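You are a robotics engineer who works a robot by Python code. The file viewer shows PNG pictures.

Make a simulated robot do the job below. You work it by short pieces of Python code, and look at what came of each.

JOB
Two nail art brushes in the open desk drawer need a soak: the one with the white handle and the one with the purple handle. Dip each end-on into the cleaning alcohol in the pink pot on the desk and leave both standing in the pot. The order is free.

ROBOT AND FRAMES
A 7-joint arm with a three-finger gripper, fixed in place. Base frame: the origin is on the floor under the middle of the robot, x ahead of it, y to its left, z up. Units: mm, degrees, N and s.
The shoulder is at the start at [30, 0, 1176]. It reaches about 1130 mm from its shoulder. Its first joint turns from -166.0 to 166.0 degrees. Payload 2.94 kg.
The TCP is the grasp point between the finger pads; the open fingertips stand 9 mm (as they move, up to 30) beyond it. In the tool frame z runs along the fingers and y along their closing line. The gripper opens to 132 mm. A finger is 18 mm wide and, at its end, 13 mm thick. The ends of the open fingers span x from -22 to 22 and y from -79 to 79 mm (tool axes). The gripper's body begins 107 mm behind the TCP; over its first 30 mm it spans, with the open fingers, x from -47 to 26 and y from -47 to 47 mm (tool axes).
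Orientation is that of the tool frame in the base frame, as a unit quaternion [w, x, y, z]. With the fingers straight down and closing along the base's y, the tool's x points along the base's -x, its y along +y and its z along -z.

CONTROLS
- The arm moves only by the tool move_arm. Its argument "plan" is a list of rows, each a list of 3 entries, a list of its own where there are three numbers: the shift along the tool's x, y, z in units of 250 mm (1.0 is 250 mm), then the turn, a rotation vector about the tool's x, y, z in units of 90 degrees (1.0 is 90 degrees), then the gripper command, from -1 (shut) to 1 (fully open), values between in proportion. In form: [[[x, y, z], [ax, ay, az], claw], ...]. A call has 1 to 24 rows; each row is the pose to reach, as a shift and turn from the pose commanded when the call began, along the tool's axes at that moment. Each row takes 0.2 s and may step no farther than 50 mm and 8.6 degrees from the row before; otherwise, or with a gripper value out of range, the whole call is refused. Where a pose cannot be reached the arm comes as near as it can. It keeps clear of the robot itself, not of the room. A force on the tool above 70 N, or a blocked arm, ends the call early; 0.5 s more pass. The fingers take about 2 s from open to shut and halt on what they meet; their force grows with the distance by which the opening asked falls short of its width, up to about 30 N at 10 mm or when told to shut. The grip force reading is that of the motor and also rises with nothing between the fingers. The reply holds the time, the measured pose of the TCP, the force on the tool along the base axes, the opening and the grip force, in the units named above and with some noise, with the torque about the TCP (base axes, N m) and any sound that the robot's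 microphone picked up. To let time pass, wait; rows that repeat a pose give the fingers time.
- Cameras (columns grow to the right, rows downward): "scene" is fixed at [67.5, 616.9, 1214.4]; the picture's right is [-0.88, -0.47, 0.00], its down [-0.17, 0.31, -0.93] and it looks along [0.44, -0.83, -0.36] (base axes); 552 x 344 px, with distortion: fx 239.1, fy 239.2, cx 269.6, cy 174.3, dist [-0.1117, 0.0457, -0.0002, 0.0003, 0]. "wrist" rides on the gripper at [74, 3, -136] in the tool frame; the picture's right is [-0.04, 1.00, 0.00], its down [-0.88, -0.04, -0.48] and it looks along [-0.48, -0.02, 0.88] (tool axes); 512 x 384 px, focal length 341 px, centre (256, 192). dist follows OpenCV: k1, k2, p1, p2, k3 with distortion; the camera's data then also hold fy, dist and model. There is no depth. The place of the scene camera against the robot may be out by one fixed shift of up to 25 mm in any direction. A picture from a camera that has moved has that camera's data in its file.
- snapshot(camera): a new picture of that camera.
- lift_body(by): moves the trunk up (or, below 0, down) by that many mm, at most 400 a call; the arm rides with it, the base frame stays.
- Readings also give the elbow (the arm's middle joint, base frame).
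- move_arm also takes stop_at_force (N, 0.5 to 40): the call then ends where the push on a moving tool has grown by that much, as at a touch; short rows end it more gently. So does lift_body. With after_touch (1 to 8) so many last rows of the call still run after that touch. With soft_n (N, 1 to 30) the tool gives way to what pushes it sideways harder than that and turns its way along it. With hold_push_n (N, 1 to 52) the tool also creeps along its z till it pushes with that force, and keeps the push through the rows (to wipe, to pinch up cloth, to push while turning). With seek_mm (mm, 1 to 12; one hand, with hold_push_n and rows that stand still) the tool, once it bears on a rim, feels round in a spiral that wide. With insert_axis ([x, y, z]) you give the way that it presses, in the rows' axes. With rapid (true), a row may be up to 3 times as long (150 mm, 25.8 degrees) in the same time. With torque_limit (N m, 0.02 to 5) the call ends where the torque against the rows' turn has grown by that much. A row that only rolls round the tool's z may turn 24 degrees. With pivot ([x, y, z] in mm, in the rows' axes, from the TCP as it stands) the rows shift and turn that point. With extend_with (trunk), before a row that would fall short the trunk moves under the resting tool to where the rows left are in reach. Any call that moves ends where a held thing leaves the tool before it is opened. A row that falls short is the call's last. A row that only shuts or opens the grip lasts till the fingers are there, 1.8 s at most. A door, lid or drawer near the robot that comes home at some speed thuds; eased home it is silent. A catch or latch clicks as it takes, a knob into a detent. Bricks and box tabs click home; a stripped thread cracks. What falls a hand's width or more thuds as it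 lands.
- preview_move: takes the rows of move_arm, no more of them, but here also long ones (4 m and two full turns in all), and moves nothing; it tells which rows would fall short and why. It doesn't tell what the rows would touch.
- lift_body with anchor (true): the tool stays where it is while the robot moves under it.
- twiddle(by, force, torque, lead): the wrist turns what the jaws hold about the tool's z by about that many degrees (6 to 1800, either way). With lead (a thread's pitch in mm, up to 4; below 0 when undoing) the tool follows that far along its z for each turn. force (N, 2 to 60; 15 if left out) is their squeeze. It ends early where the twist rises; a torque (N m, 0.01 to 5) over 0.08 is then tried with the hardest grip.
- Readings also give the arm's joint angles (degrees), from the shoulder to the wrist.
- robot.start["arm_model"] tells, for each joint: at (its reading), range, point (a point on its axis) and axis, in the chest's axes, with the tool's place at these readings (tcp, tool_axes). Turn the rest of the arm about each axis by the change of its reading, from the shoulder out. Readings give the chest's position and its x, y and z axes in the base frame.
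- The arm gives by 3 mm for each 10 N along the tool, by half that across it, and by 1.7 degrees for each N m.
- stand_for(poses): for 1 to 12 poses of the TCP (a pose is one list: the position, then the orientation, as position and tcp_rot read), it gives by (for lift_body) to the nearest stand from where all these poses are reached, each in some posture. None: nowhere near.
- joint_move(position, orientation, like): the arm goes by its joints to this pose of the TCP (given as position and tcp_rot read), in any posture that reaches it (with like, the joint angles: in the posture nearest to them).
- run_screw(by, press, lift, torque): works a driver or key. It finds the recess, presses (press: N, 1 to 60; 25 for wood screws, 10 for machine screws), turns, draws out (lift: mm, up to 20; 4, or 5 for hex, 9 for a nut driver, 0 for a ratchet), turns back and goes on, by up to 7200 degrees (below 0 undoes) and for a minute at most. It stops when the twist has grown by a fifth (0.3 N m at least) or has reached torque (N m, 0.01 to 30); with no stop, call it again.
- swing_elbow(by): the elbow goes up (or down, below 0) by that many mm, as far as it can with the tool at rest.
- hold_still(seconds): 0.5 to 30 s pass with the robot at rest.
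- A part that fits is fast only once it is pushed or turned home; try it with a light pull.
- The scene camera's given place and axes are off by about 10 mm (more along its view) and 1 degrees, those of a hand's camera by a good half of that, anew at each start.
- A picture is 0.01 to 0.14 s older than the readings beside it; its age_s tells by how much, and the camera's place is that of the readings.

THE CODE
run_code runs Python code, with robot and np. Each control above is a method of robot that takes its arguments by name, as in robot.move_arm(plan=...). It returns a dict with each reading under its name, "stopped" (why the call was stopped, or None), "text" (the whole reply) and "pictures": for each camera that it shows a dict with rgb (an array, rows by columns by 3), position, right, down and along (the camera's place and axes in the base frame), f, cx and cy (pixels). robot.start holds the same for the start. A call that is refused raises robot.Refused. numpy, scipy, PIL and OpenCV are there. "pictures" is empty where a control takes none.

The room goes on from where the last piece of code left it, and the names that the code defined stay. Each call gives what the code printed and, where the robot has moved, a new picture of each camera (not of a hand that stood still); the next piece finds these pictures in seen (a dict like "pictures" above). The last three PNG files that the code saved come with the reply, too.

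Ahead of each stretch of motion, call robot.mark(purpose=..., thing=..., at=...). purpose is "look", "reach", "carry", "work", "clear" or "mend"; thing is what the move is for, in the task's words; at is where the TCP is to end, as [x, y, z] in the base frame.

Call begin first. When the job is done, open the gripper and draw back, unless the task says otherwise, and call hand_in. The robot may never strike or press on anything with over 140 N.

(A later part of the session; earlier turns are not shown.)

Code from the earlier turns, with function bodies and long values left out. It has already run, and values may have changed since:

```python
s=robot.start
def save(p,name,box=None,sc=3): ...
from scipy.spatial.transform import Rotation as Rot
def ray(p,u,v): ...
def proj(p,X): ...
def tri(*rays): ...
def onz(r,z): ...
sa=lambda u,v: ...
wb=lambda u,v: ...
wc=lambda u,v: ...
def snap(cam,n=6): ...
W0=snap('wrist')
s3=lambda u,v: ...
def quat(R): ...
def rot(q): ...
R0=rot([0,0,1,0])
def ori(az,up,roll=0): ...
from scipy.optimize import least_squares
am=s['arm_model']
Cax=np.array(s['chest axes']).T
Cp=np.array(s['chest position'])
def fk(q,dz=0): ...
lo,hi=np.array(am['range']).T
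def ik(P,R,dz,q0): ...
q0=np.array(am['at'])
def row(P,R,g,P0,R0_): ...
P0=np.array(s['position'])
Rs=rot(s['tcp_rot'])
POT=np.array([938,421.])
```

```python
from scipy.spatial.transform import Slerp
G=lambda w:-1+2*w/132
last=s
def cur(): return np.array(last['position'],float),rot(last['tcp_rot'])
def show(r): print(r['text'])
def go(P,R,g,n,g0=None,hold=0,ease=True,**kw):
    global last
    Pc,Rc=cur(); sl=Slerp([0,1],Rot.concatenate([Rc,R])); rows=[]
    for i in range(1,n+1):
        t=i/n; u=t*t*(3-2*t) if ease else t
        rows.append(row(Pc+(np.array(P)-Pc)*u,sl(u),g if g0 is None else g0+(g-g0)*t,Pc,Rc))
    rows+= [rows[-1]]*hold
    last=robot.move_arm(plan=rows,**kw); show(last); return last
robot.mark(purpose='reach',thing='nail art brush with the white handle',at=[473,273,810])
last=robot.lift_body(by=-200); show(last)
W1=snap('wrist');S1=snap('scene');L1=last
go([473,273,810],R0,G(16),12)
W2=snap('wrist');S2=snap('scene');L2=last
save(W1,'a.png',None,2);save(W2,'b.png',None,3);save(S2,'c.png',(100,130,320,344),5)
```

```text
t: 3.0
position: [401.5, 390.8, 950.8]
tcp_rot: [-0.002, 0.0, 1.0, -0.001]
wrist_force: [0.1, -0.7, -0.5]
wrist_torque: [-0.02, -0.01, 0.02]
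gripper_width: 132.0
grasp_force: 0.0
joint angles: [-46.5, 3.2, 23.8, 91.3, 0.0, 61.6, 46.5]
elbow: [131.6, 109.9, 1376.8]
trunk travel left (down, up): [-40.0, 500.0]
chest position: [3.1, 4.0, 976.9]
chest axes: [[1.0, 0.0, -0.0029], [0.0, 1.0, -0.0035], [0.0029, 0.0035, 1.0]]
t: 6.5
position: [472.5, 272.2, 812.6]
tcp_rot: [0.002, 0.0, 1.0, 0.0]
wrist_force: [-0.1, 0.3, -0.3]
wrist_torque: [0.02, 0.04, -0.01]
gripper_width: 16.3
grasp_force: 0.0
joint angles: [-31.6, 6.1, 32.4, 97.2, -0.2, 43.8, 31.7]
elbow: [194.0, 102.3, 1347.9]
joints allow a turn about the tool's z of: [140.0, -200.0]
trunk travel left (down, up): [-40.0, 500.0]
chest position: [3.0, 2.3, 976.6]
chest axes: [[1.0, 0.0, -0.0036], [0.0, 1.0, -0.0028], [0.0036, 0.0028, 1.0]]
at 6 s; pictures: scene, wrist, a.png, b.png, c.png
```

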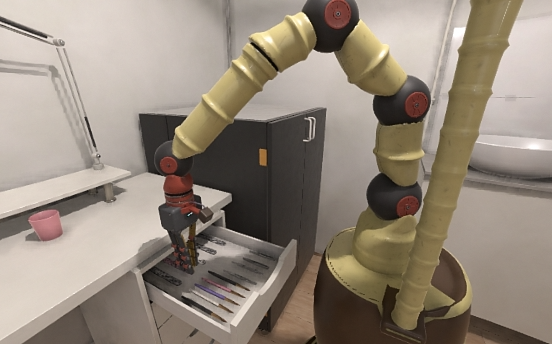

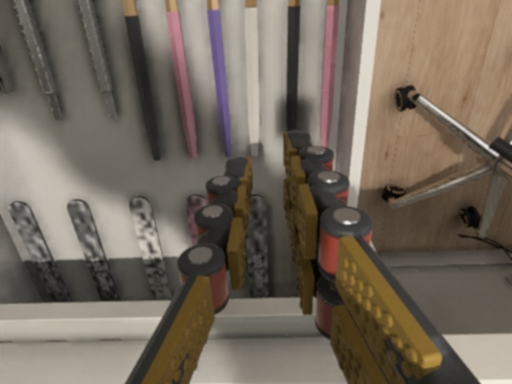

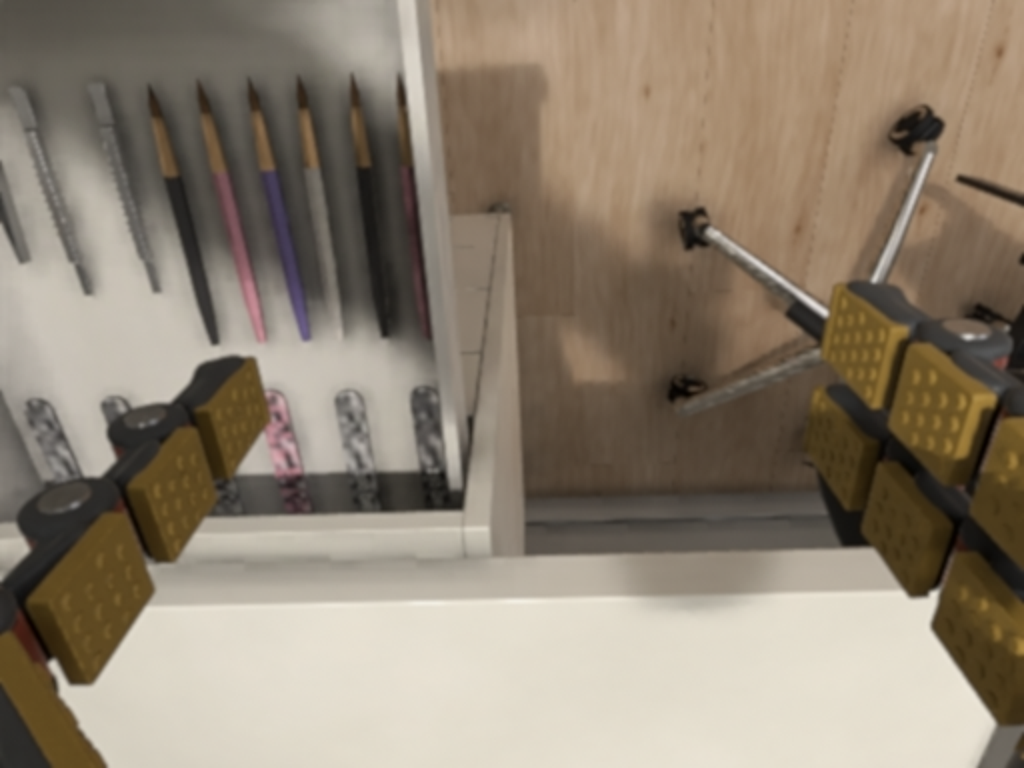

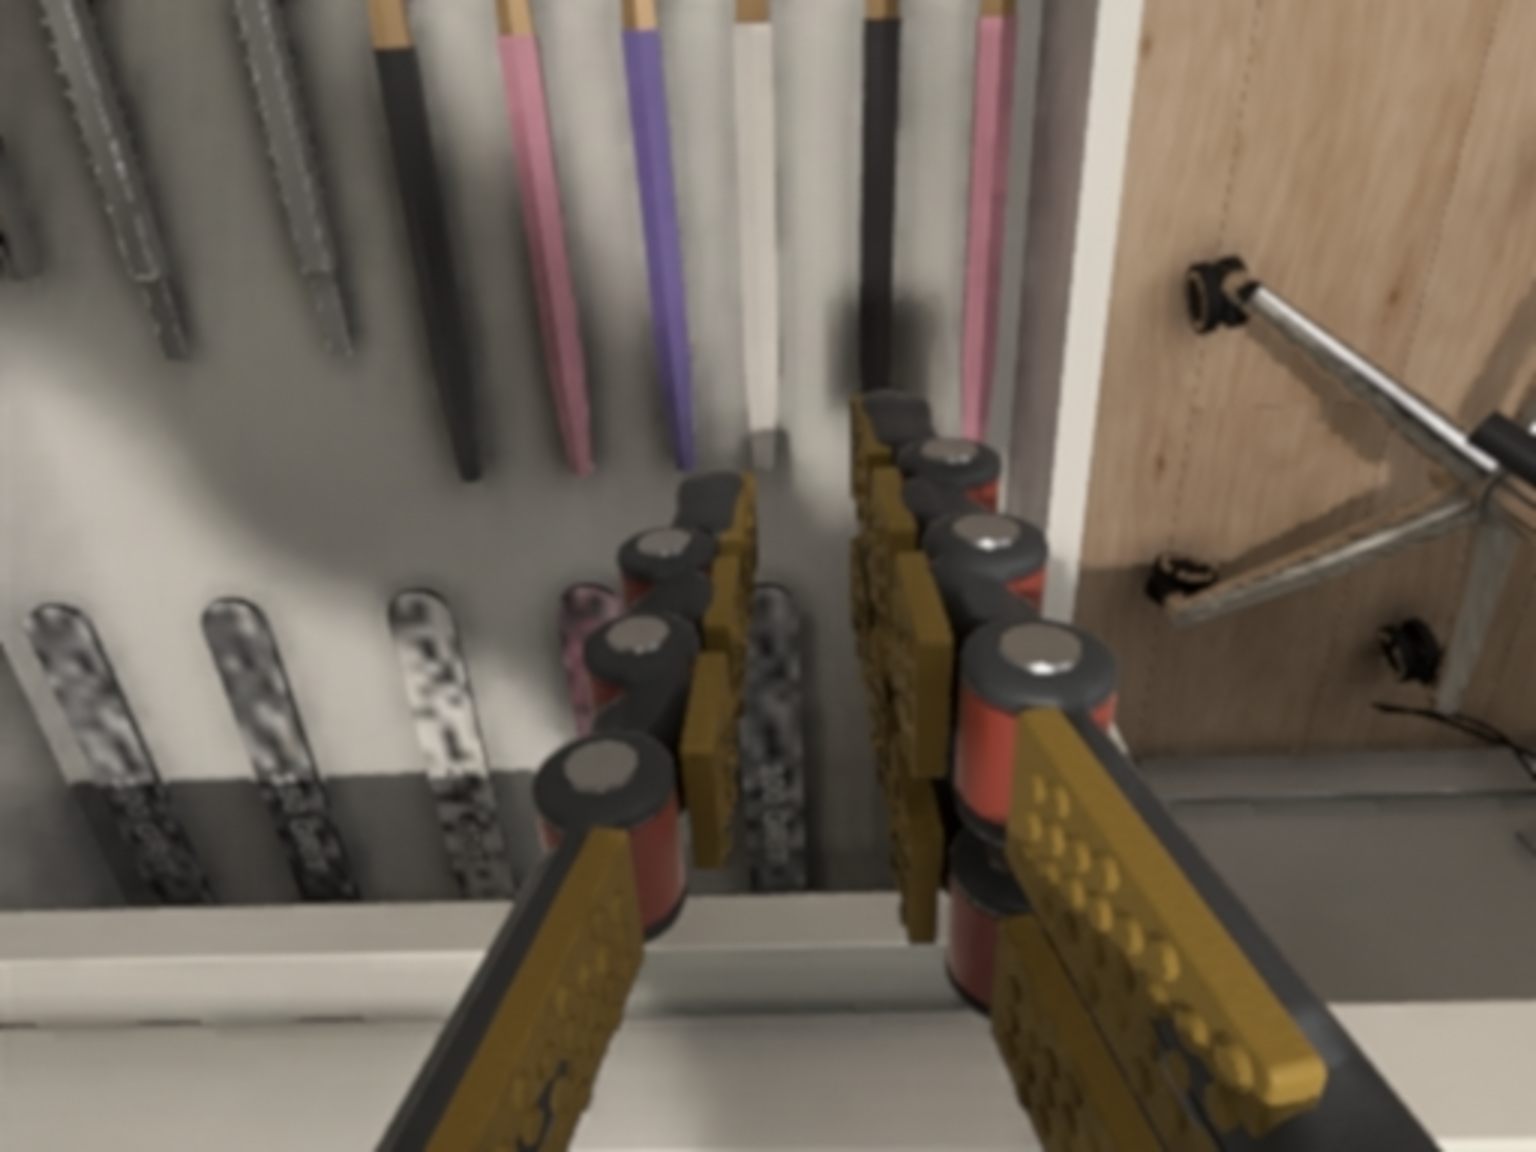

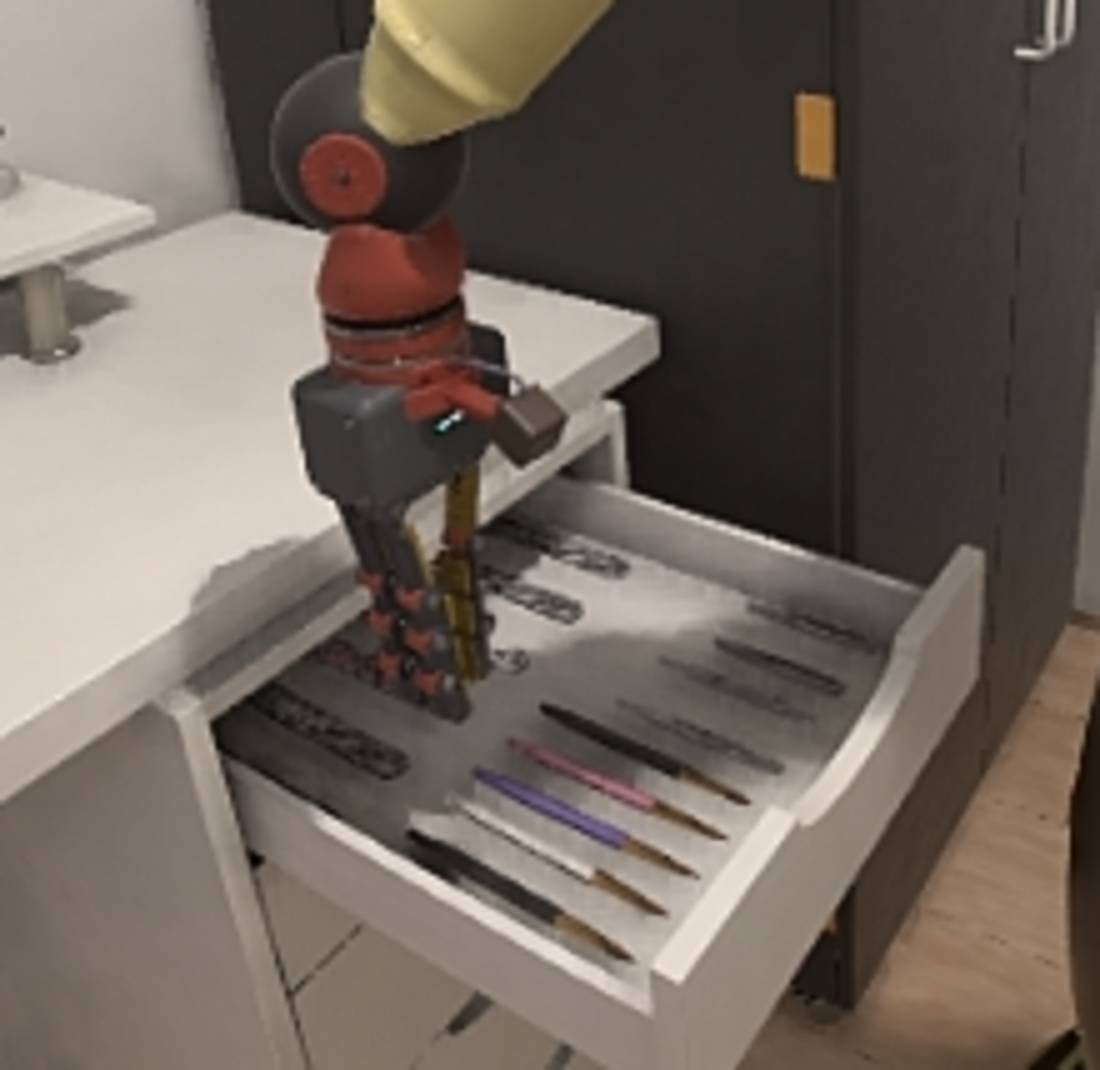

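```python
px=lambda u,v,sc,o=(0,0):(o[0]+u/sc-.5,o[1]+v/sc-.5)
obs={ # W0(9x crop), W1(2x), W2(3x), S2 (5x crop)
'black ferr':[(172,441),(172,177),(394,48),(680,772)],
'pink ferr':[(329,424),(221,172),(517,36),(654,804)],
'purple ferr':[(481,417),(268,170),(642,30),(625,842)],
'white ferr':[(616,408),(313,168),(752,23),(594,876)],
'black2 ferr':[(774,403),(364,166),(882,18),(558,918)],
'black end':[(273,1000),(215,344),(471,480),(541,708)],
'pink end':[(428,990),(263,341),(584,474),(507,740)],
'purple end':[(571,985),(307,340),(686,470),(473,772)],
'white end':[(681,988),(340,339),(764,470),(448,800)],
}
def pxs(o): return [px(*o[0],9,(120,15)),px(*o[1],2),px(*o[2],3),px(*o[3],5,(100,130))]
for n,o in obs.items():
    q=pxs(o); print(n,*tri(ray(W0,*q[0]),ray(W1,*q[1]),ray(W2,*q[2])),'| W1,W2',*tri(ray(W1,*q[1]),ray(W2,*q[2])),'| S',*tri(ray(W2,*q[2]),ray(S2,*q[3])))
def toolray(p,L,u,v):
    o,d=ray(p,u,v);R=rot(L['tcp_rot']);return R.inv().apply(o-np.array(L['position'])),R.inv().apply(d)
def onax(r,i,val): o,d=r;return o+d*(val-o[i])/d[i]
print('cam',toolray(W2,L2,256,192))
print('single pad tip',onax(toolray(W2,L2,*px(755,476,3)),0,9),'outer',onax(toolray(W2,L2,*px(680,480,3)),0,9))
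print('double pad tip',onax(toolray(W2,L2,*px(852,399,3)),0,22),'outer',onax(toolray(W2,L2,*px(928,398,3)),0,22))
print('open single',onax(toolray(W1,L1,*px(257,360,2)),0,9),onax(toolray(W1,L1,*px(271,420,2)),0,-9))
print('open double',onax(toolray(W1,L1,*px(835,286,2)),0,22),onax(toolray(W1,L1,*px(821,355,2)),0,4),onax(toolray(W1,L1,*px(815,389,2)),0,-4),onax(toolray(W1,L1,*px(805,446,2)),0,-22))
print('knuckles', [onax(toolray(W2,L2,*px(u,v,3)),0,10) for u,v in[(663,542),(637,634),(601,765)]],[onax(toolray(W2,L2,*px(u,v,3)),0,23) for u,v in[(949,451),(987,529),(1040,648)]])
```

```text
black ferr [400.4 190.6 679.5] [1.2, 1.0, 1.8] | W1,W2 [400.8 188.8 676.8] [1.3, 1.3] | S [403.3 188.4 663.4] [5.7, 5.7]
pink ferr [399.4 218.4 674.5] [1.9, 1.0, 2.0] | W1,W2 [399.7 217.1 673.3] [1.3, 1.3] | S [401.7 218.  664.5] [4.6, 4.6]
purple ferr [399.3 247.4 675.5] [2.0, 1.1, 1.4] | W1,W2 [399.5 246.6 676.3] [0.8, 0.8] | S [401.4 247.3 662.1] [3.7, 3.7]
white ferr [399.4 272.8 672.3] [1.5, 1.5, 1.4] | W1,W2 [399.6 272.3 674. ] [1.2, 1.2] | S [401.4 274.3 662.7] [3.9, 3.9]
black2 ferr [399.7 303.  672.1] [1.1, 1.3, 1.1] | W1,W2 [399.8 302.6 673.7] [1.1, 1.1] | S [401.3 305.3 663. ] [3.2, 3.2]
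black end [508.9 187.9 677.6] [1.6, 0.9, 2.0] | W1,W2 [516.  180.6 662. ] [0.4, 0.4] | S [525.1 177.5 645.8] [3.7, 3.7]
pink end [509.7 218.9 673.8] [1.7, 0.7, 1.6] | W1,W2 [513.9 215.6 665.4] [0.2, 0.2] | S [522.6 213.7 649.3] [2.7, 2.7]
purple end [510.9 247.9 671.4] [1.9, 1.0, 1.4] | W1,W2 [513.8 246.  666.4] [0.4, 0.4] | S [521.9 245.5 650.6] [2.2, 2.2]
white end [512.7 269.9 669.2] [1.6, 0.6, 1.0] | W1,W2 [513.7 269.  668. ] [0.0, 0.0] | S [522.3 268.8 648.8] [0.6, 0.6]
cam (array([  74.4,    3.8, -133.6]), array([-0.5, -0. ,  0.9]))
single pad tip [ 9.  -1.6 22.2] outer [  9.  -14.   21.8]
double pad tip [22.  14.3 20.6] outer [22.  26.  19.5]
open single [  9.  -56.4   0.3] [ -9.  -58.3   4. ]
open double [22.  68.6 -2. ] [ 4.  70.4  2. ] [-4.  69.8  0.6] [-22.   71.7   3.9]
knuckles [array([ 10. , -14.4,  -3. ]), array([ 10. , -15.3, -27.9]), array([ 10. , -16. , -52.8])] [array([23. , 25.4, -5.4]), array([ 23. ,  26. , -29.4]), array([ 23. ,  26.2, -54.4])]
at 6 s; pictures: none, as the robot has not moved
```

```python
save(W0,'a.png',None,3);save(W1,'b.png',None,3);save(W2,'c.png',(160,100,400,330),6)
```

```text
at 6 s; pictures: a.png, b.png, c.png
```

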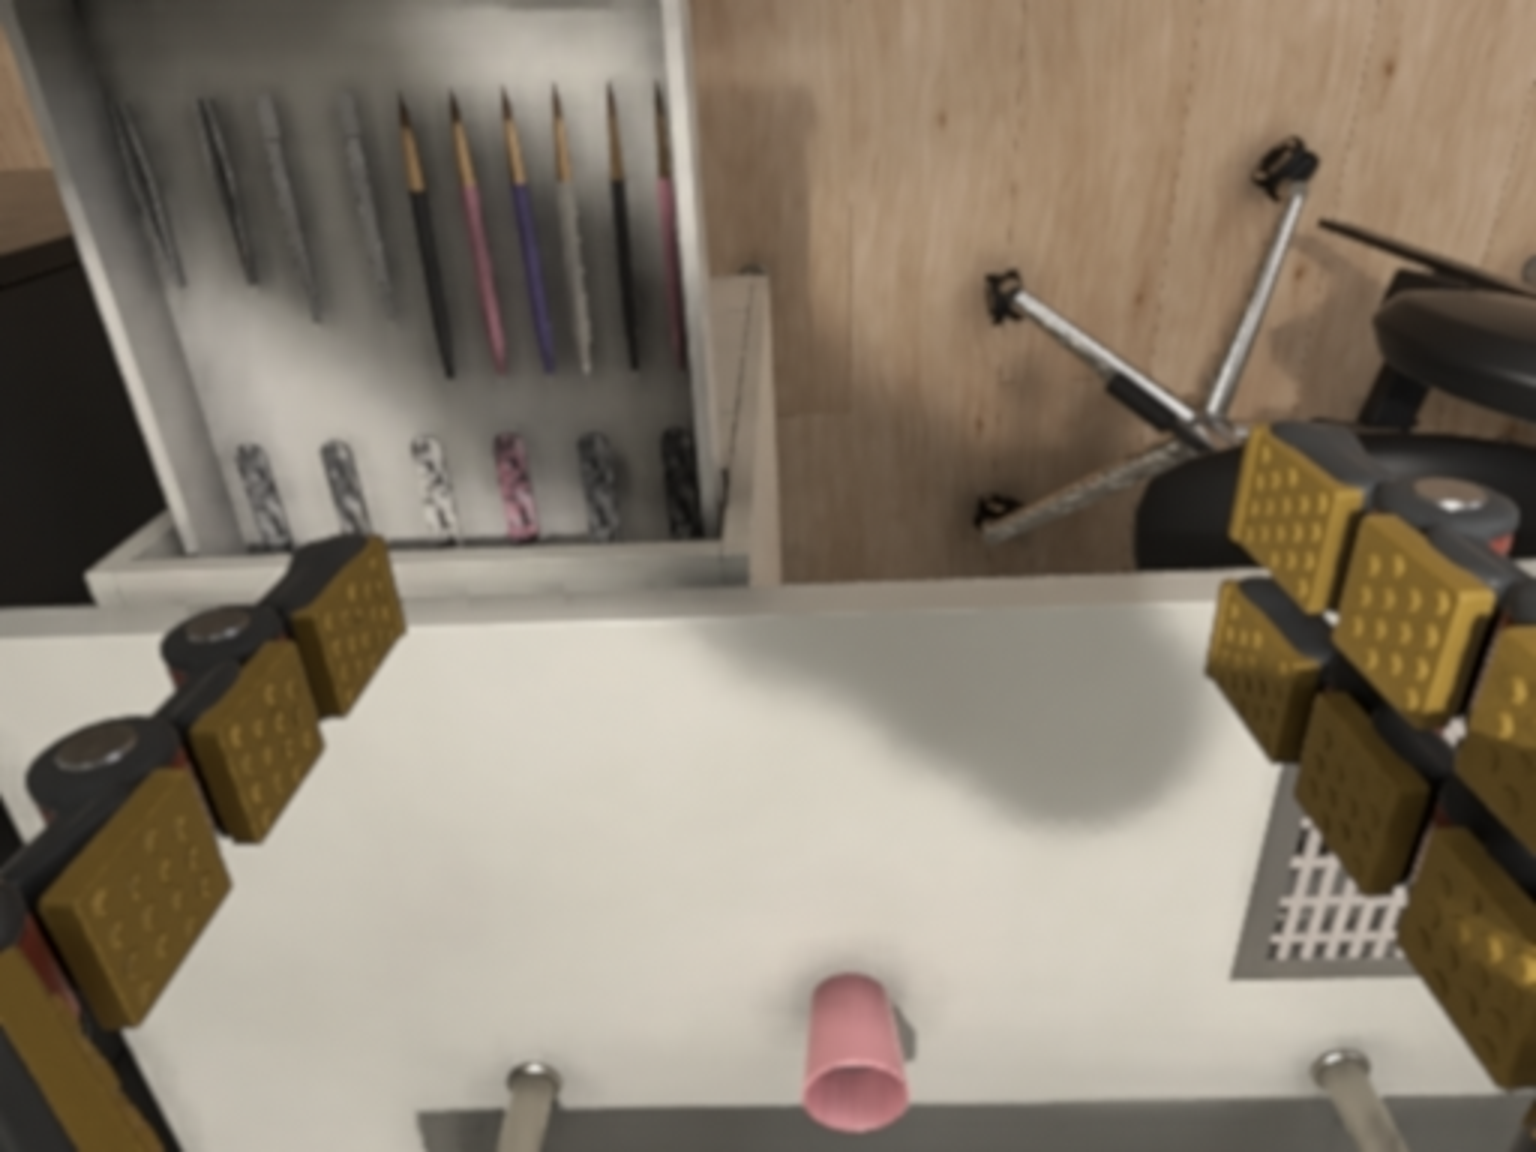

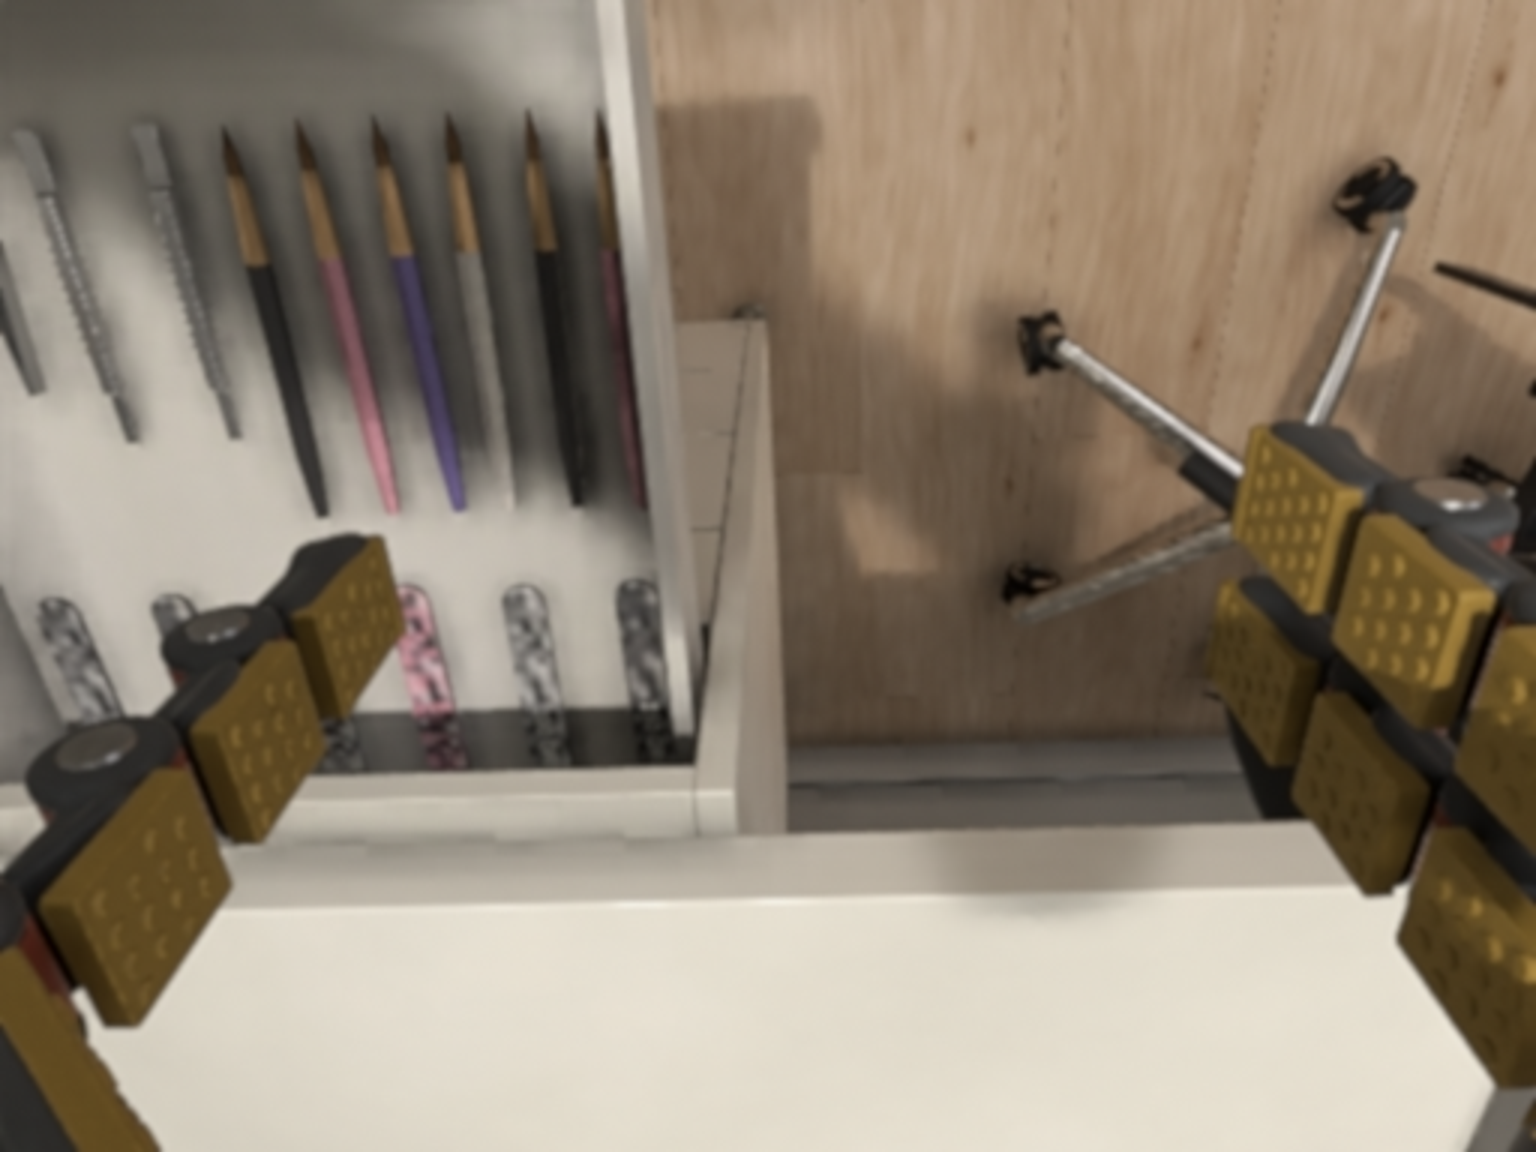

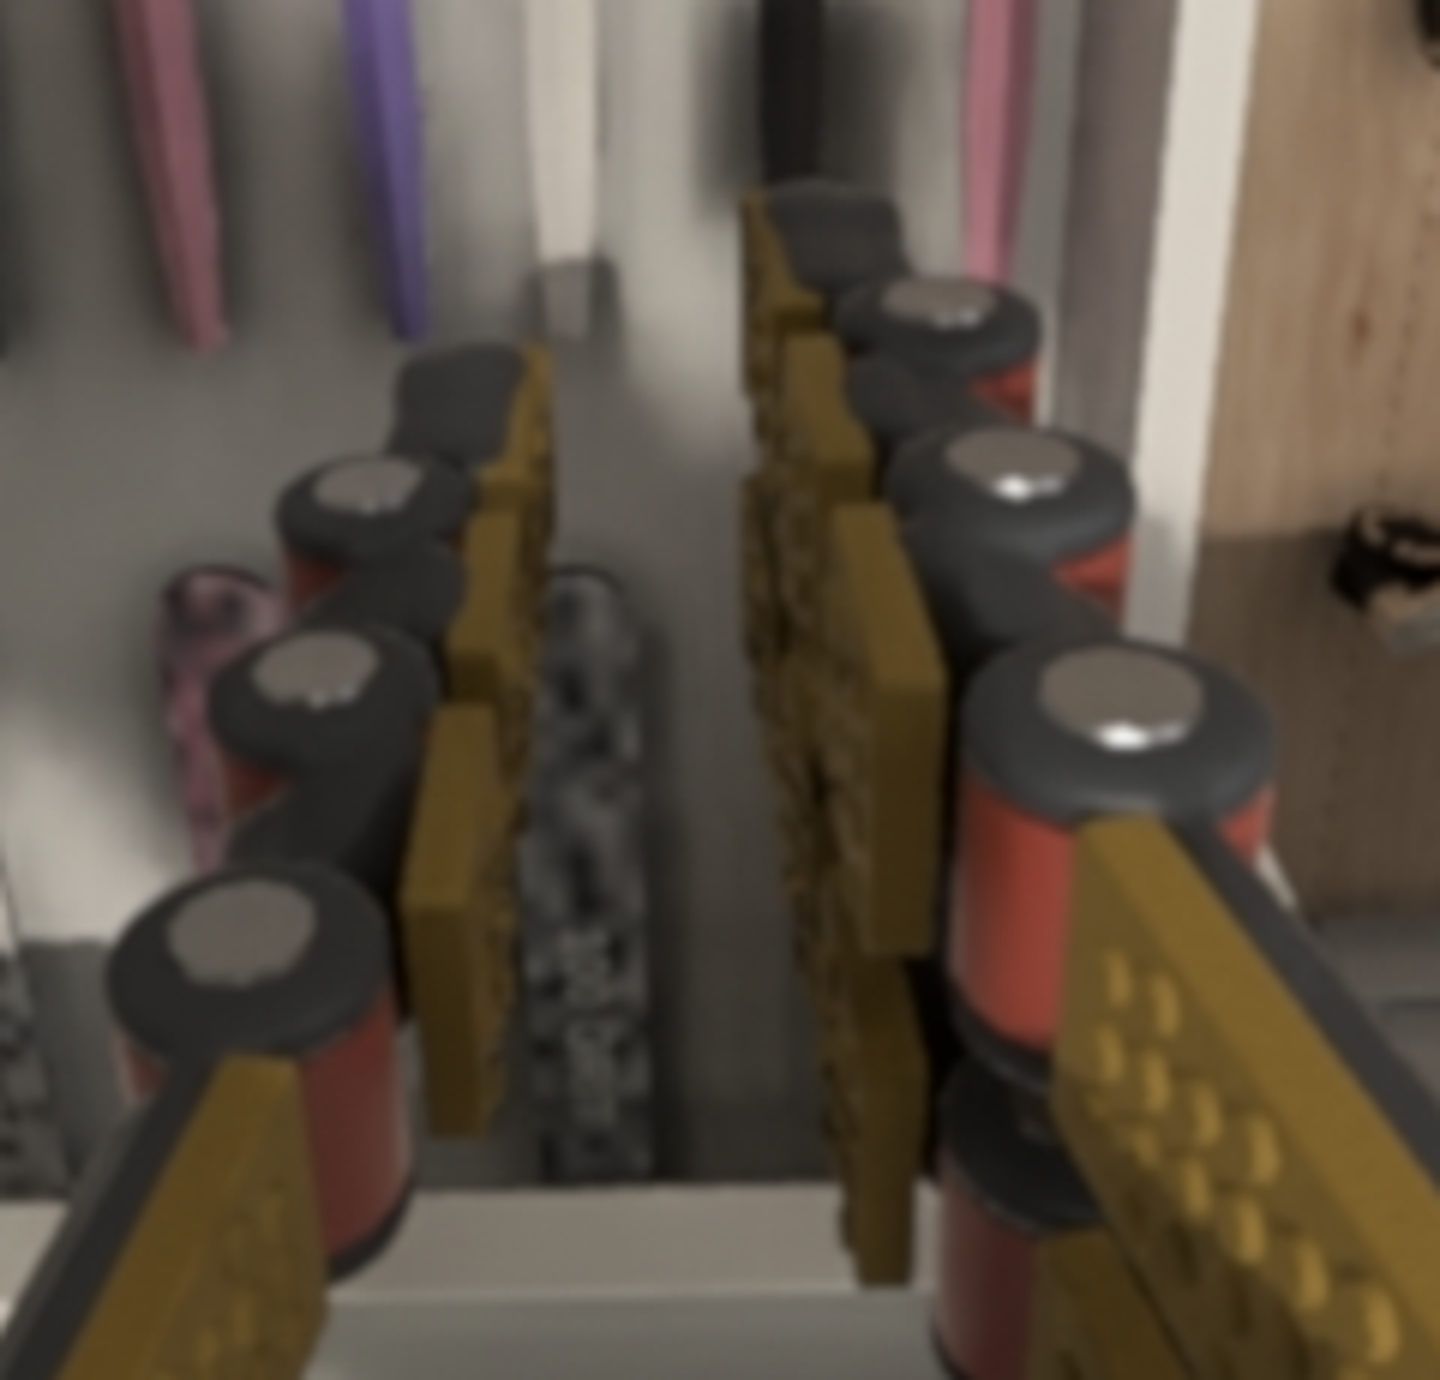

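```python
views={'W0':W0,'W1':W1,'W2':W2,'S':S2}
Ls={'W0':s,'W1':L1,'W2':L2}
O={}
for n,o in obs.items(): O[n]=dict(zip(['W0','W1','W2','S'],pxs(o)))
p3=lambda u,v:px(u,v,3)
s5=lambda u,v:px(u,v,5,(100,130))
w9=lambda u,v:px(u,v,9,(120,15))
O['floor1']={'W0':p3(942,119),'W1':p3(970,136),'W2':p3(1146,42)}
O['floor2']={'W0':p3(1389,68),'W1':p3(1499,76)}
O['floor3']={'W0':p3(1140,298),'W1':p3(1197,345),'W2':p3(1394,297)}
O['floor4']={'W1':p3(1009,485),'W2':p3(1160,463)}
O['floor5']={'W0':p3(1298,271),'W1':p3(1383,316)}
O['drill1']={'W0':p3(317,322),'W1':p3(133,442),'W2':p3(177,358)}
O['drill2']={'W1':p3(236,438),'W2':p3(341,355)}
O['file5']={'W0':p3(595,433),'W1':p3(521,584),'W2':p3(770,583)}
O['file4']={'W0':p3(509,433),'W1':p3(410,585),'W2':p3(588,583)}
O['file2']={'W0':p3(336,440),'W1':p3(172,593),'W2':p3(231,597)}
O['file1']={'W0':p3(250,443),'W1':p3(57,597),'W2':p3(55,603)}
O['purple tip']={'W0':w9(428,120),'W1':p3(374,116),'S':s5(699,877)}
O['white tip']={'W0':w9(581,114),'W1':p3(449,113),'S':s5(669,914)}
O['black tip']={'W0':w9(118,142),'W1':p3(224,127),'S':s5(752,803)}
O['black2 tip']={'W0':w9(748,106),'W1':p3(528,110),'S':s5(635,962)}
O['pot rim']={'W0':px(497,775,14,(250,310)),'S':px(470,290,14,(10,195))}
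O['leg']={'W0':p3(534,1082),'S':s5(51,349)}
# tool-frame points: (view, pose reading, pixel, fn(tipz)->xyz)
T=[('W1',L1,p3(383,538),lambda z:[9,-66,9]),('W1',L1,p3(407,628),lambda z:[-9,-66,9]),
   ('W1',L1,p3(1252,428),lambda z:[22,66,9]),('W1',L1,p3(1230,535),lambda z:[4,66,9]),('W1',L1,p3(1222,583),lambda z:[-4,66,9]),('W1',L1,p3(1206,668),lambda z:[-22,66,9]),
   ('W2',L2,px(549,347,6,(160,100)),lambda z:[9,-8.15,z]),('W2',L2,px(742,194,6,(160,100)),lambda z:[22,8.15,z]),
   ('S',s,p3(536,416),lambda z:[9,-66,9]),('S',s,p3(513,414),lambda z:[-9,-66,9]),('S',s,p3(316,478),lambda z:[22,66,9]),
   ('S',L2,s5(472,710),lambda z:[22,8.15,z])]
def adj(p,d,d2=None):
    B=np.stack([p['right'],p['down'],p['along']],1); q=dict(p)
    if d2 is not None: d=d+d2
    q['position']=p['position']+B@d[:3]; B=B@Rot.from_rotvec(np.radians(d[3:])).as_matrix()
    q['right'],q['down'],q['along']=B.T; return q
def BA(verbose=True):
    names=list(O); wn=[v for v in views if v!='S']
    X0=[tri(*[ray(views[v],*uv) for v,uv in O[n].items()])[0] for n in names]
    x0=np.r_[np.zeros(12),29,np.zeros(6*len(wn)),np.ravel(X0)]
    def unpack(x):
        V={v:adj(views[v],x[:6],x[13+6*i:19+6*i]) for i,v in enumerate(wn)};V['S']=adj(views['S'],x[6:12])
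        return V,dict(zip(names,x[13+6*len(wn):].reshape(-1,3)))
    def f(x):
        V,X=unpack(x); r=[x[:6]/[5,5,7,.6,.6,.6],x[6:12]/[16,16,20,1,1,1],[(x[12]-29)/2],x[13:13+6*len(wn)]/np.tile([.6,.6,.6,.1,.1,.1],len(wn))]
        for n in names:
            for v,uv in O[n].items(): r.append((proj(V[v],X[n])[0]-uv)/0.5)
            if n.startswith('floor'): r.append([X[n][2]/3])
        for v,L,uv,fn in T:
            c=V['S'] if v=='S' else adj(views[v],x[:6])
            r.append((proj(c,np.array(L['position'])+rot(L['tcp_rot']).apply(fn(x[12])))[0]-uv)/(1 if v=='S' else 2))
        return np.concatenate(r)
    r=least_squares(f,x0,loss='soft_l1'); x=r.x;V,X=unpack(x)
    if verbose:
        print('cost',r.cost,len(r.fun),'wrist',np.round(x[:6],2).tolist(),'scene',np.round(x[6:12],2).tolist(),'tipz',x[12]);print(np.round(x[13:13+6*len(wn)],2).reshape(-1,6).tolist());print(r.fun[-2*len(T):])
        for n in names: print(n,X[n],[np.round(proj(V[v],X[n])[0]-uv,1).tolist() for v,uv in O[n].items()])
    return x,V,X
xb,V,X=BA()
```

```text
cost 16.84490982464352 222 wrist [-5.03, -2.85, 0.92, -0.01, -0.47, -0.33] scene [5.32, -12.82, 1.63, 0.15, 0.64, 0.1] tipz 29.895242775167315
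[[0.03, 0.11, 0.17, -0.05, 0.02, 0.01], [-0.11, -0.26, -0.24, 0.08, -0.07, 0.02], [0.04, 0.18, 0.05, -0.02, 0.03, -0.03]]
[-0.  -0.8  0.   0.5 -0.  -0.7  0.1 -0.2 -0.  -0.6 -0.4  0.9  0.3  0.4
  0.1  0.3 -1.1 -0.2 -0.5 -0.4  1.   0.3  0.3  0. ]
black ferr [398.1 181.  678. ] [[0.1, -0.4], [0.1, -0.1], [-0.0, 0.1], [0.0, -0.3]]
pink ferr [396.8 210.  677.4] [[-0.4, -0.1], [-0.2, 0.1], [0.2, -0.0], [-0.1, 0.3]]
purple ferr [396.7 238.8 677.4] [[-0.3, -0.1], [0.6, 0.1], [-0.1, -0.1], [-0.4, -0.1]]
white ferr [396.6 264.3 676.5] [[-0.1, 0.0], [-0.1, -0.1], [0.2, 0.1], [0.2, 0.0]]
black2 ferr [396.8 294.2 676. ] [[0.0, -0.1], [-0.2, -0.0], [0.1, 0.1], [0.3, 0.1]]
black end [507.1 178.4 676.1] [[0.0, 0.1], [0.1, 0.2], [-0.1, -0.2], [-0.0, -0.1]]
pink end [506.1 211.  677. ] [[0.1, 0.1], [-0.0, 0.4], [-0.0, -0.3], [0.0, -0.0]]
purple end [506.7 239.9 675.5] [[0.0, 0.2], [-0.1, 0.2], [0.1, -0.1], [0.2, 0.1]]
white end [508.3 261.7 673.4] [[-0.1, -0.1], [0.3, 0.5], [-0.2, -0.3], [-0.3, -0.2]]
floor1 [426.6 567.2  -0. ] [[-0.1, -0.3], [0.0, 0.1], [0.0, 0.1]]
floor2 [ 395.3 1063.5   -0. ] [[-0.0, -0.4], [0.0, 0.3]]
floor3 [642.5 819.2  -0.2] [[-0.1, 0.3], [0.0, -0.1], [0.1, -0.1]]
floor4 [797.8 630.   -0. ] [[-0.0, 0.0], [0.0, -0.0]]
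floor5 [ 617.9 1008.     0.2] [[0.1, 0.5], [-0.1, -0.4]]
drill1 [469.8 103.8 673.4] [[0.3, -0.1], [0.1, -0.3], [-0.2, 0.2]]
drill2 [470.5 148.9 673.4] [[0.2, 0.2], [-0.1, -0.1]]
file5 [544.1 261.9 676.3] [[-0.4, -0.8], [0.5, -0.0], [-0.1, 0.2]]
file4 [548.3 204.8 664.6] [[0.0, 0.3], [-0.2, -0.4], [0.1, 0.1]]
file2 [545.5  95.1 671.2] [[-0.1, -0.1], [0.0, -0.2], [0.0, 0.1]]
file1 [545.8  39.2 670.9] [[0.0, 0.1], [-0.3, -0.2], [0.1, 0.1]]
purple tip [347.1 237.7 675.7] [[0.2, 0.2], [-0.2, -0.1], [0.0, 0.1]]
white tip [347.2 265.9 677.6] [[0.4, 0.1], [-0.3, -0.1], [-0.1, 0.1]]
black tip [348.4 181.1 676. ] [[0.2, 0.3], [-0.2, -0.1], [-0.1, 0.2]]
black2 tip [347.5 294.8 674.8] [[-0.1, 0.3], [0.1, -0.1], [0.1, -0.1]]
pot rim [893.4 412.2 890.6] [[-0.1, -0.1], [-0.1, -0.1]]
leg [965.2 192.  826.5] [[0.1, 0.1], [0.2, 0.1]]
at 6 s; pictures: none, as the robot has not moved
```

```python
a=ray(V['W0'],*p3(768,616));b=ray(V['W1'],*p3(768,900))
for z in(800,810,820,830): print(z,onz(a,z),onz(b,z),onz(ray(V['S'],*p3(0,1003)),z))
robot.mark(purpose='reach',thing='nail art brush with the white handle',at=[468,265.5,703])
go([468,265.5,728],ori(-1,0),G(16),6)
W3=snap('wrist');S3=snap('scene');L3=last
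save(W3,'b.png',None,3);save(S3,'c.png',(100,130,320,344),5)
```

```text
800 [610.2 370.3 800. ] [618.1 373.  800. ] [641.3 579.8 800. ]
810 [604.4 370.7 810. ] [607.8 373.6 810. ] [627.8 580.5 810. ]
820 [598.5 371.1 820. ] [597.5 374.2 820. ] [614.3 581.1 820. ]
830 [592.6 371.5 830. ] [587.2 374.8 830. ] [600.8 581.8 830. ]
t: 8.0
position: [467.6, 266.4, 726.4]
tcp_rot: [-0.001, 0.009, 1.0, 0.003]
wrist_force: [-0.5, 0.2, 0.4]
wrist_torque: [0.0, 0.01, -0.01]
gripper_width: 16.3
grasp_force: 0.0
joint angles: [-31.1, 11.3, 37.0, 96.9, 0.6, 34.6, 31.7]
elbow: [233.9, 123.9, 1316.9]
joints allow a turn about the tool's z of: [140.0, -200.0]
trunk travel left (down, up): [-40.0, 500.0]
chest position: [3.2, 2.4, 976.6]
chest axes: [[1.0, 0.0, -0.0038], [0.0, 1.0, -0.0029], [0.0038, 0.0029, 1.0]]
at 8 s; pictures: scene, wrist, b.png, c.png
```

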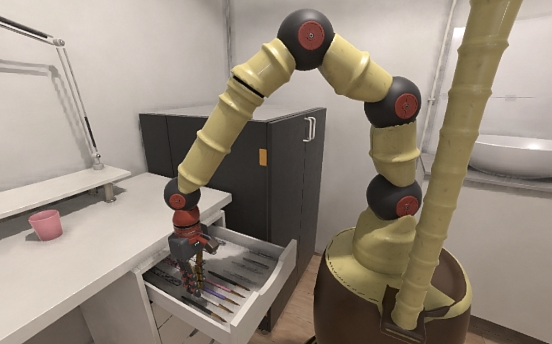

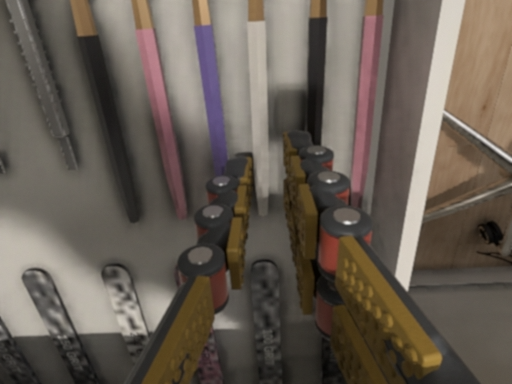

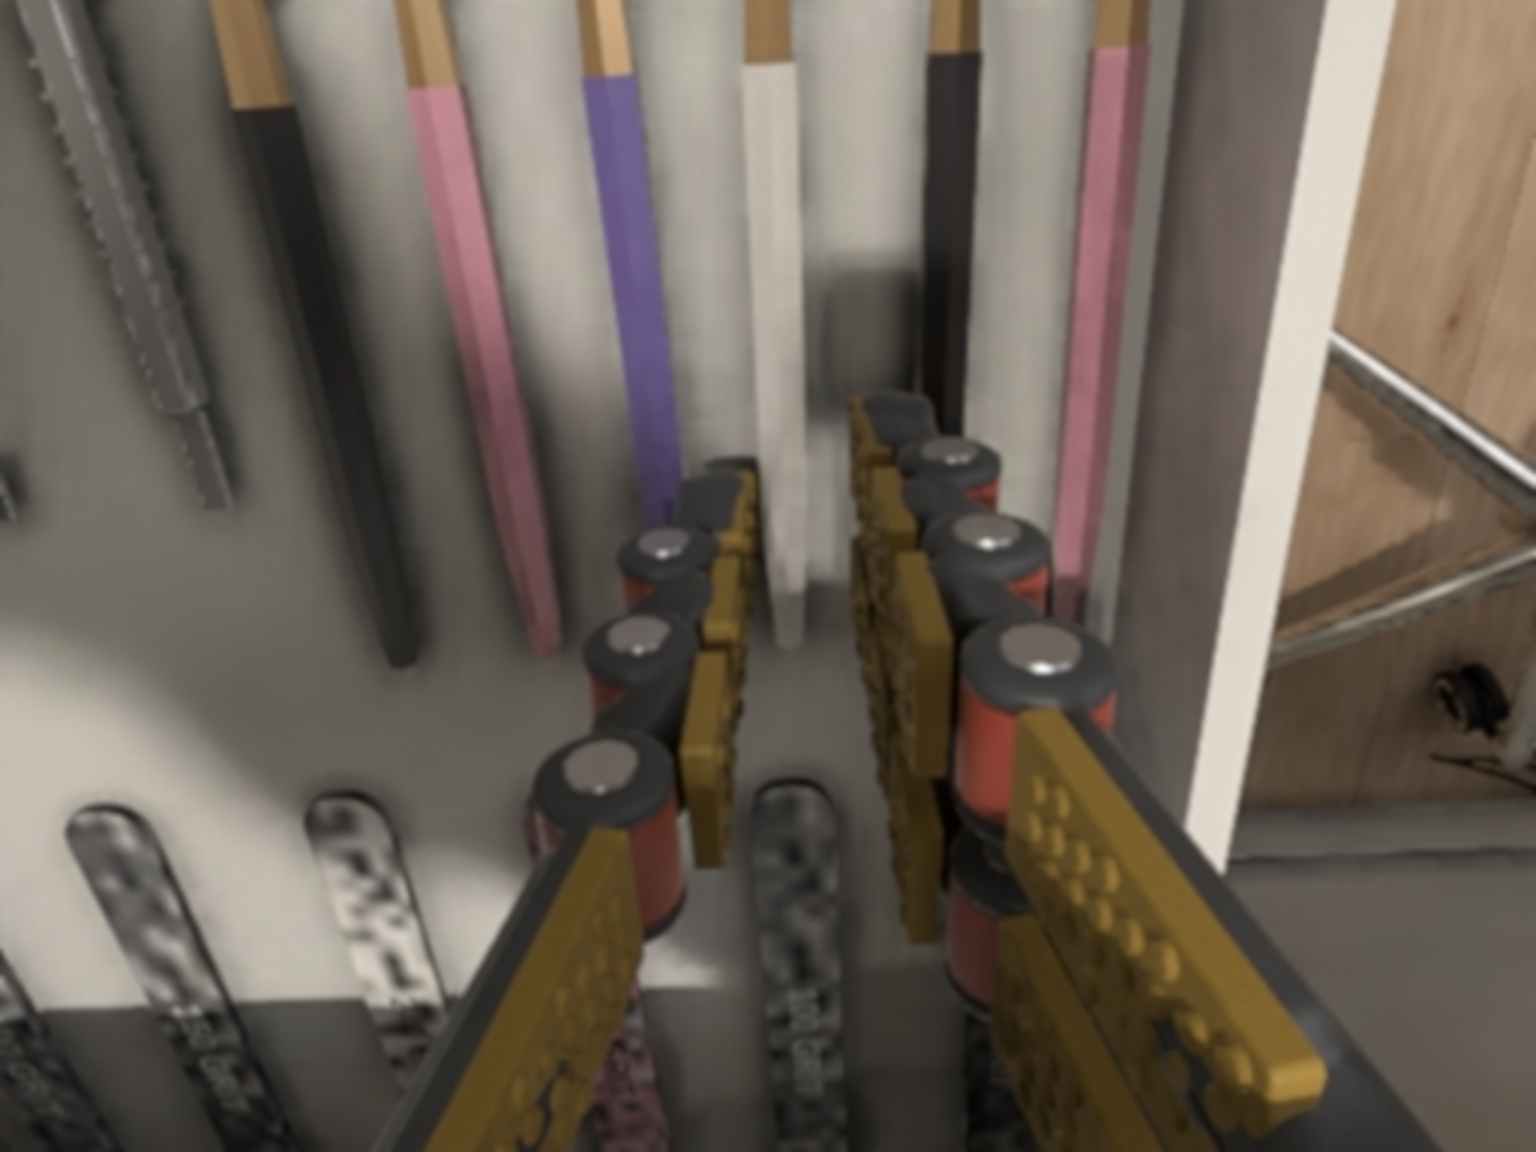

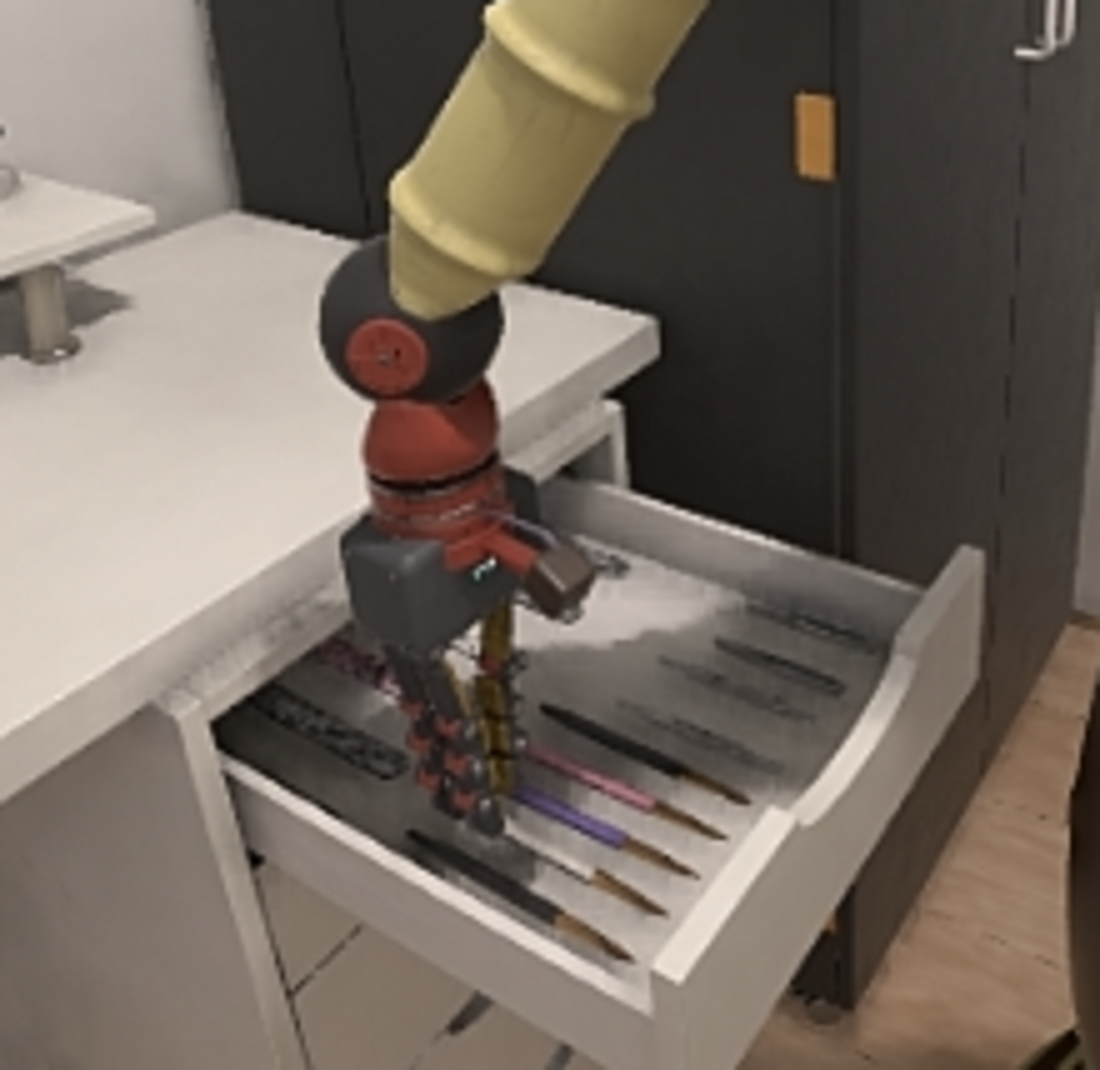

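```python
views['W3']=W3
for n,uv in {'black ferr':(263,108),'pink ferr':(436,86),'purple ferr':(609,76),'white ferr':(769,63),'black2 ferr':(955,53),'black end':(403,667),'pink end':(548,658),'white end':(790,647),'floor3':(1455,320),'file5':(792,779),'file2':(101,804),'drill2':(219,508)}.items(): O[n]['W3']=p3(*uv)
xb,V,X=BA()
R3=rot(L3['tcp_rot']);P3=np.array(L3['position'])
for n,uv in {'purple L':(627,400),'purple R':(676,400),'white L':(755,400),'white R':(805,400),'black L':(923,370),'black R':(967,370),'pink R':(520,400),'purple R2':(681,470),'white L2':(759,470),'white R2':(806,520),'black L2':(925,300)}.items():
    p=onz(ray(V['W3'],*p3(*uv)),676);print(n,p,R3.inv().apply(p-P3))
```

```text
cost 24.89957660387637 252 wrist [-4.66, -2.85, 0.98, -0.02, -0.58, -0.4] scene [5.39, -11.84, 0.82, 0.27, 0.69, 0.15] tipz 29.77793540366317
[[0.14, 0.11, 0.19, -0.03, 0.05, 0.01], [-0.18, -0.23, -0.25, 0.11, -0.06, 0.03], [-0.37, 0.31, -0.02, 0.01, 0.05, -0.03], [0.43, -0.12, 0.1, -0.07, -0.05, -0.02]]
[-0.1 -0.9 -0.   0.4 -0.  -0.6  0.1 -0.1 -0.  -0.6 -0.4  1.   0.2  0.4
  0.1  0.3 -1.2 -0.2 -0.6 -0.3  1.1  0.2  0.1  0.1]
black ferr [398.2 180.2 676.9] [[0.2, -0.4], [0.4, -0.2], [0.2, 0.2], [0.0, -0.0], [-0.4, 0.0]]
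pink ferr [396.7 209.6 677.5] [[-0.3, -0.2], [-0.1, 0.1], [0.4, -0.2], [-0.1, 0.4], [-0.2, 0.2]]
purple ferr [396.8 237.9 677. ] [[-0.4, -0.1], [0.4, 0.1], [-0.5, 0.0], [-0.3, -0.1], [0.2, -0.1]]
white ferr [396.5 263.7 676.3] [[-0.1, 0.0], [-0.1, -0.1], [0.1, 0.1], [0.3, 0.1], [0.1, 0.0]]
black2 ferr [396.9 293.6 675.8] [[0.0, -0.1], [-0.2, 0.0], [0.0, 0.2], [0.3, 0.1], [0.0, -0.1]]
black end [506.6 178.7 677.9] [[0.2, 0.1], [0.1, 0.3], [0.3, -0.0], [-0.2, -0.2], [-0.4, -0.2]]
pink end [505.7 210.6 678.4] [[0.0, 0.1], [-0.4, 0.6], [-0.2, -0.1], [0.0, -0.2], [0.4, -0.2]]
purple end [506.6 239.4 675.8] [[0.0, 0.2], [-0.1, 0.2], [0.1, -0.1], [0.2, 0.1]]
white end [507.8 261.4 675.1] [[-0.1, -0.1], [0.1, 0.7], [0.1, -0.1], [-0.3, -0.4], [-0.1, -0.2]]
floor1 [426.2 565.3  -0.1] [[-0.1, -0.3], [0.0, 0.1], [0.1, 0.1]]
floor2 [ 394.8 1061.    -0.1] [[-0.0, -0.4], [0.0, 0.3]]
floor3 [641.  817.2   0.3] [[-0.1, 0.1], [0.1, -0.3], [0.4, -0.4], [-0.4, 0.7]]
floor4 [797.2 628.   -0.1] [[-0.1, 0.0], [0.0, -0.0]]
floor5 [ 617.2 1005.6    0.2] [[0.1, 0.5], [-0.1, -0.4]]
drill1 [469.9 103.2 673.6] [[0.3, -0.1], [0.1, -0.3], [-0.2, 0.2]]
drill2 [471.1 146.8 670.9] [[0.2, -0.0], [-0.4, -0.3], [0.2, 0.2]]
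file5 [546.5 260.2 671.7] [[-0.5, -0.4], [0.7, -0.0], [-1.2, 0.1], [0.3, 0.0]]
file4 [548.3 204.2 664.7] [[0.0, 0.3], [-0.2, -0.4], [0.1, 0.1]]
file2 [545.5  94.4 671.5] [[-0.1, -0.1], [-0.0, -0.2], [-0.1, 0.1], [0.1, 0.1]]
file1 [545.9  38.6 671.3] [[0.0, 0.1], [-0.2, -0.2], [0.1, 0.1]]
purple tip [347.1 237.  675.6] [[0.2, 0.1], [-0.2, -0.1], [0.0, 0.1]]
white tip [347.2 265.3 677.5] [[0.4, 0.1], [-0.3, -0.0], [-0.0, 0.1]]
black tip [348.4 180.4 675.9] [[0.2, 0.2], [-0.2, -0.1], [-0.1, 0.2]]
black2 tip [347.4 294.2 674.6] [[-0.0, 0.2], [0.1, -0.1], [0.2, -0.1]]
pot rim [890.8 412.1 892.2] [[-0.0, -0.0], [-0.1, -0.0]]
leg [961.2 193.1 829.5] [[0.1, 0.1], [0.2, 0.0]]
purple L [451.3 233.7 676. ] [ 15.6 -33.3  50.2]
purple R [451.8 242.9 676. ] [ 15.2 -24.1  50.3]
white L [452.7 257.7 676. ] [14.7 -9.3 50.4]
white R [453.2 267.  676. ] [14.3  0.1 50.4]
black L [448.7 289.  676. ] [19.2 21.9 50.6]
black R [449.2 297.1 676. ] [18.9 30.  50.6]
pink R [450.2 213.7 676. ] [ 16.4 -53.4  50.1]
purple R2 [465.9 242.4 676. ] [  1.2 -24.3  50.3]
white L2 [466.8 257.5 676. ] [ 0.6 -9.2 50.3]
white R2 [477.9 266.2 676. ] [-10.4  -0.4  50.4]
black L2 [435.9 289.2 676. ] [32.  21.9 50.6]
at 8 s; pictures: none, as the robot has not moved
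```

```python
def trow(x,y,z,g,rv=(0,0,0)): return [[x/250,y/250,z/250],[a/90 for a in rv],g]
last=robot.move_arm(plan=[trow(0,-1.2,4,G(16)),trow(0,-2,9,G(16)),trow(0,-2,14,G(16)),trow(0,-2,18,G(16)),trow(0,-2,21,G(16)),trow(0,-2,23,G(16)),trow(0,-2,24,G(16))],stop_at_force=4);show(last)
W4=snap('wrist');L4=last
save(W4,'b.png',(130,0,400,260),5)
```

```text
t: 9.7
position: [466.8, 263.7, 702.8]
tcp_rot: [-0.001, 0.009, 1.0, 0.003]
wrist_force: [-0.3, 0.5, 1.0]
wrist_torque: [-0.03, -0.01, -0.01]
gripper_width: 16.3
grasp_force: 0.0
joint angles: [-30.9, 13.1, 38.3, 96.4, 0.6, 31.9, 31.4]
elbow: [245.0, 131.0, 1301.1]
joints allow a turn about the tool's z of: [140.0, -200.0]
trunk travel left (down, up): [-40.0, 500.0]
chest position: [3.2, 2.4, 976.6]
chest axes: [[1.0, 0.0, -0.0038], [0.0, 1.0, -0.0029], [0.0038, 0.0029, 1.0]]
at 10 s; pictures: scene, wrist, b.png
```

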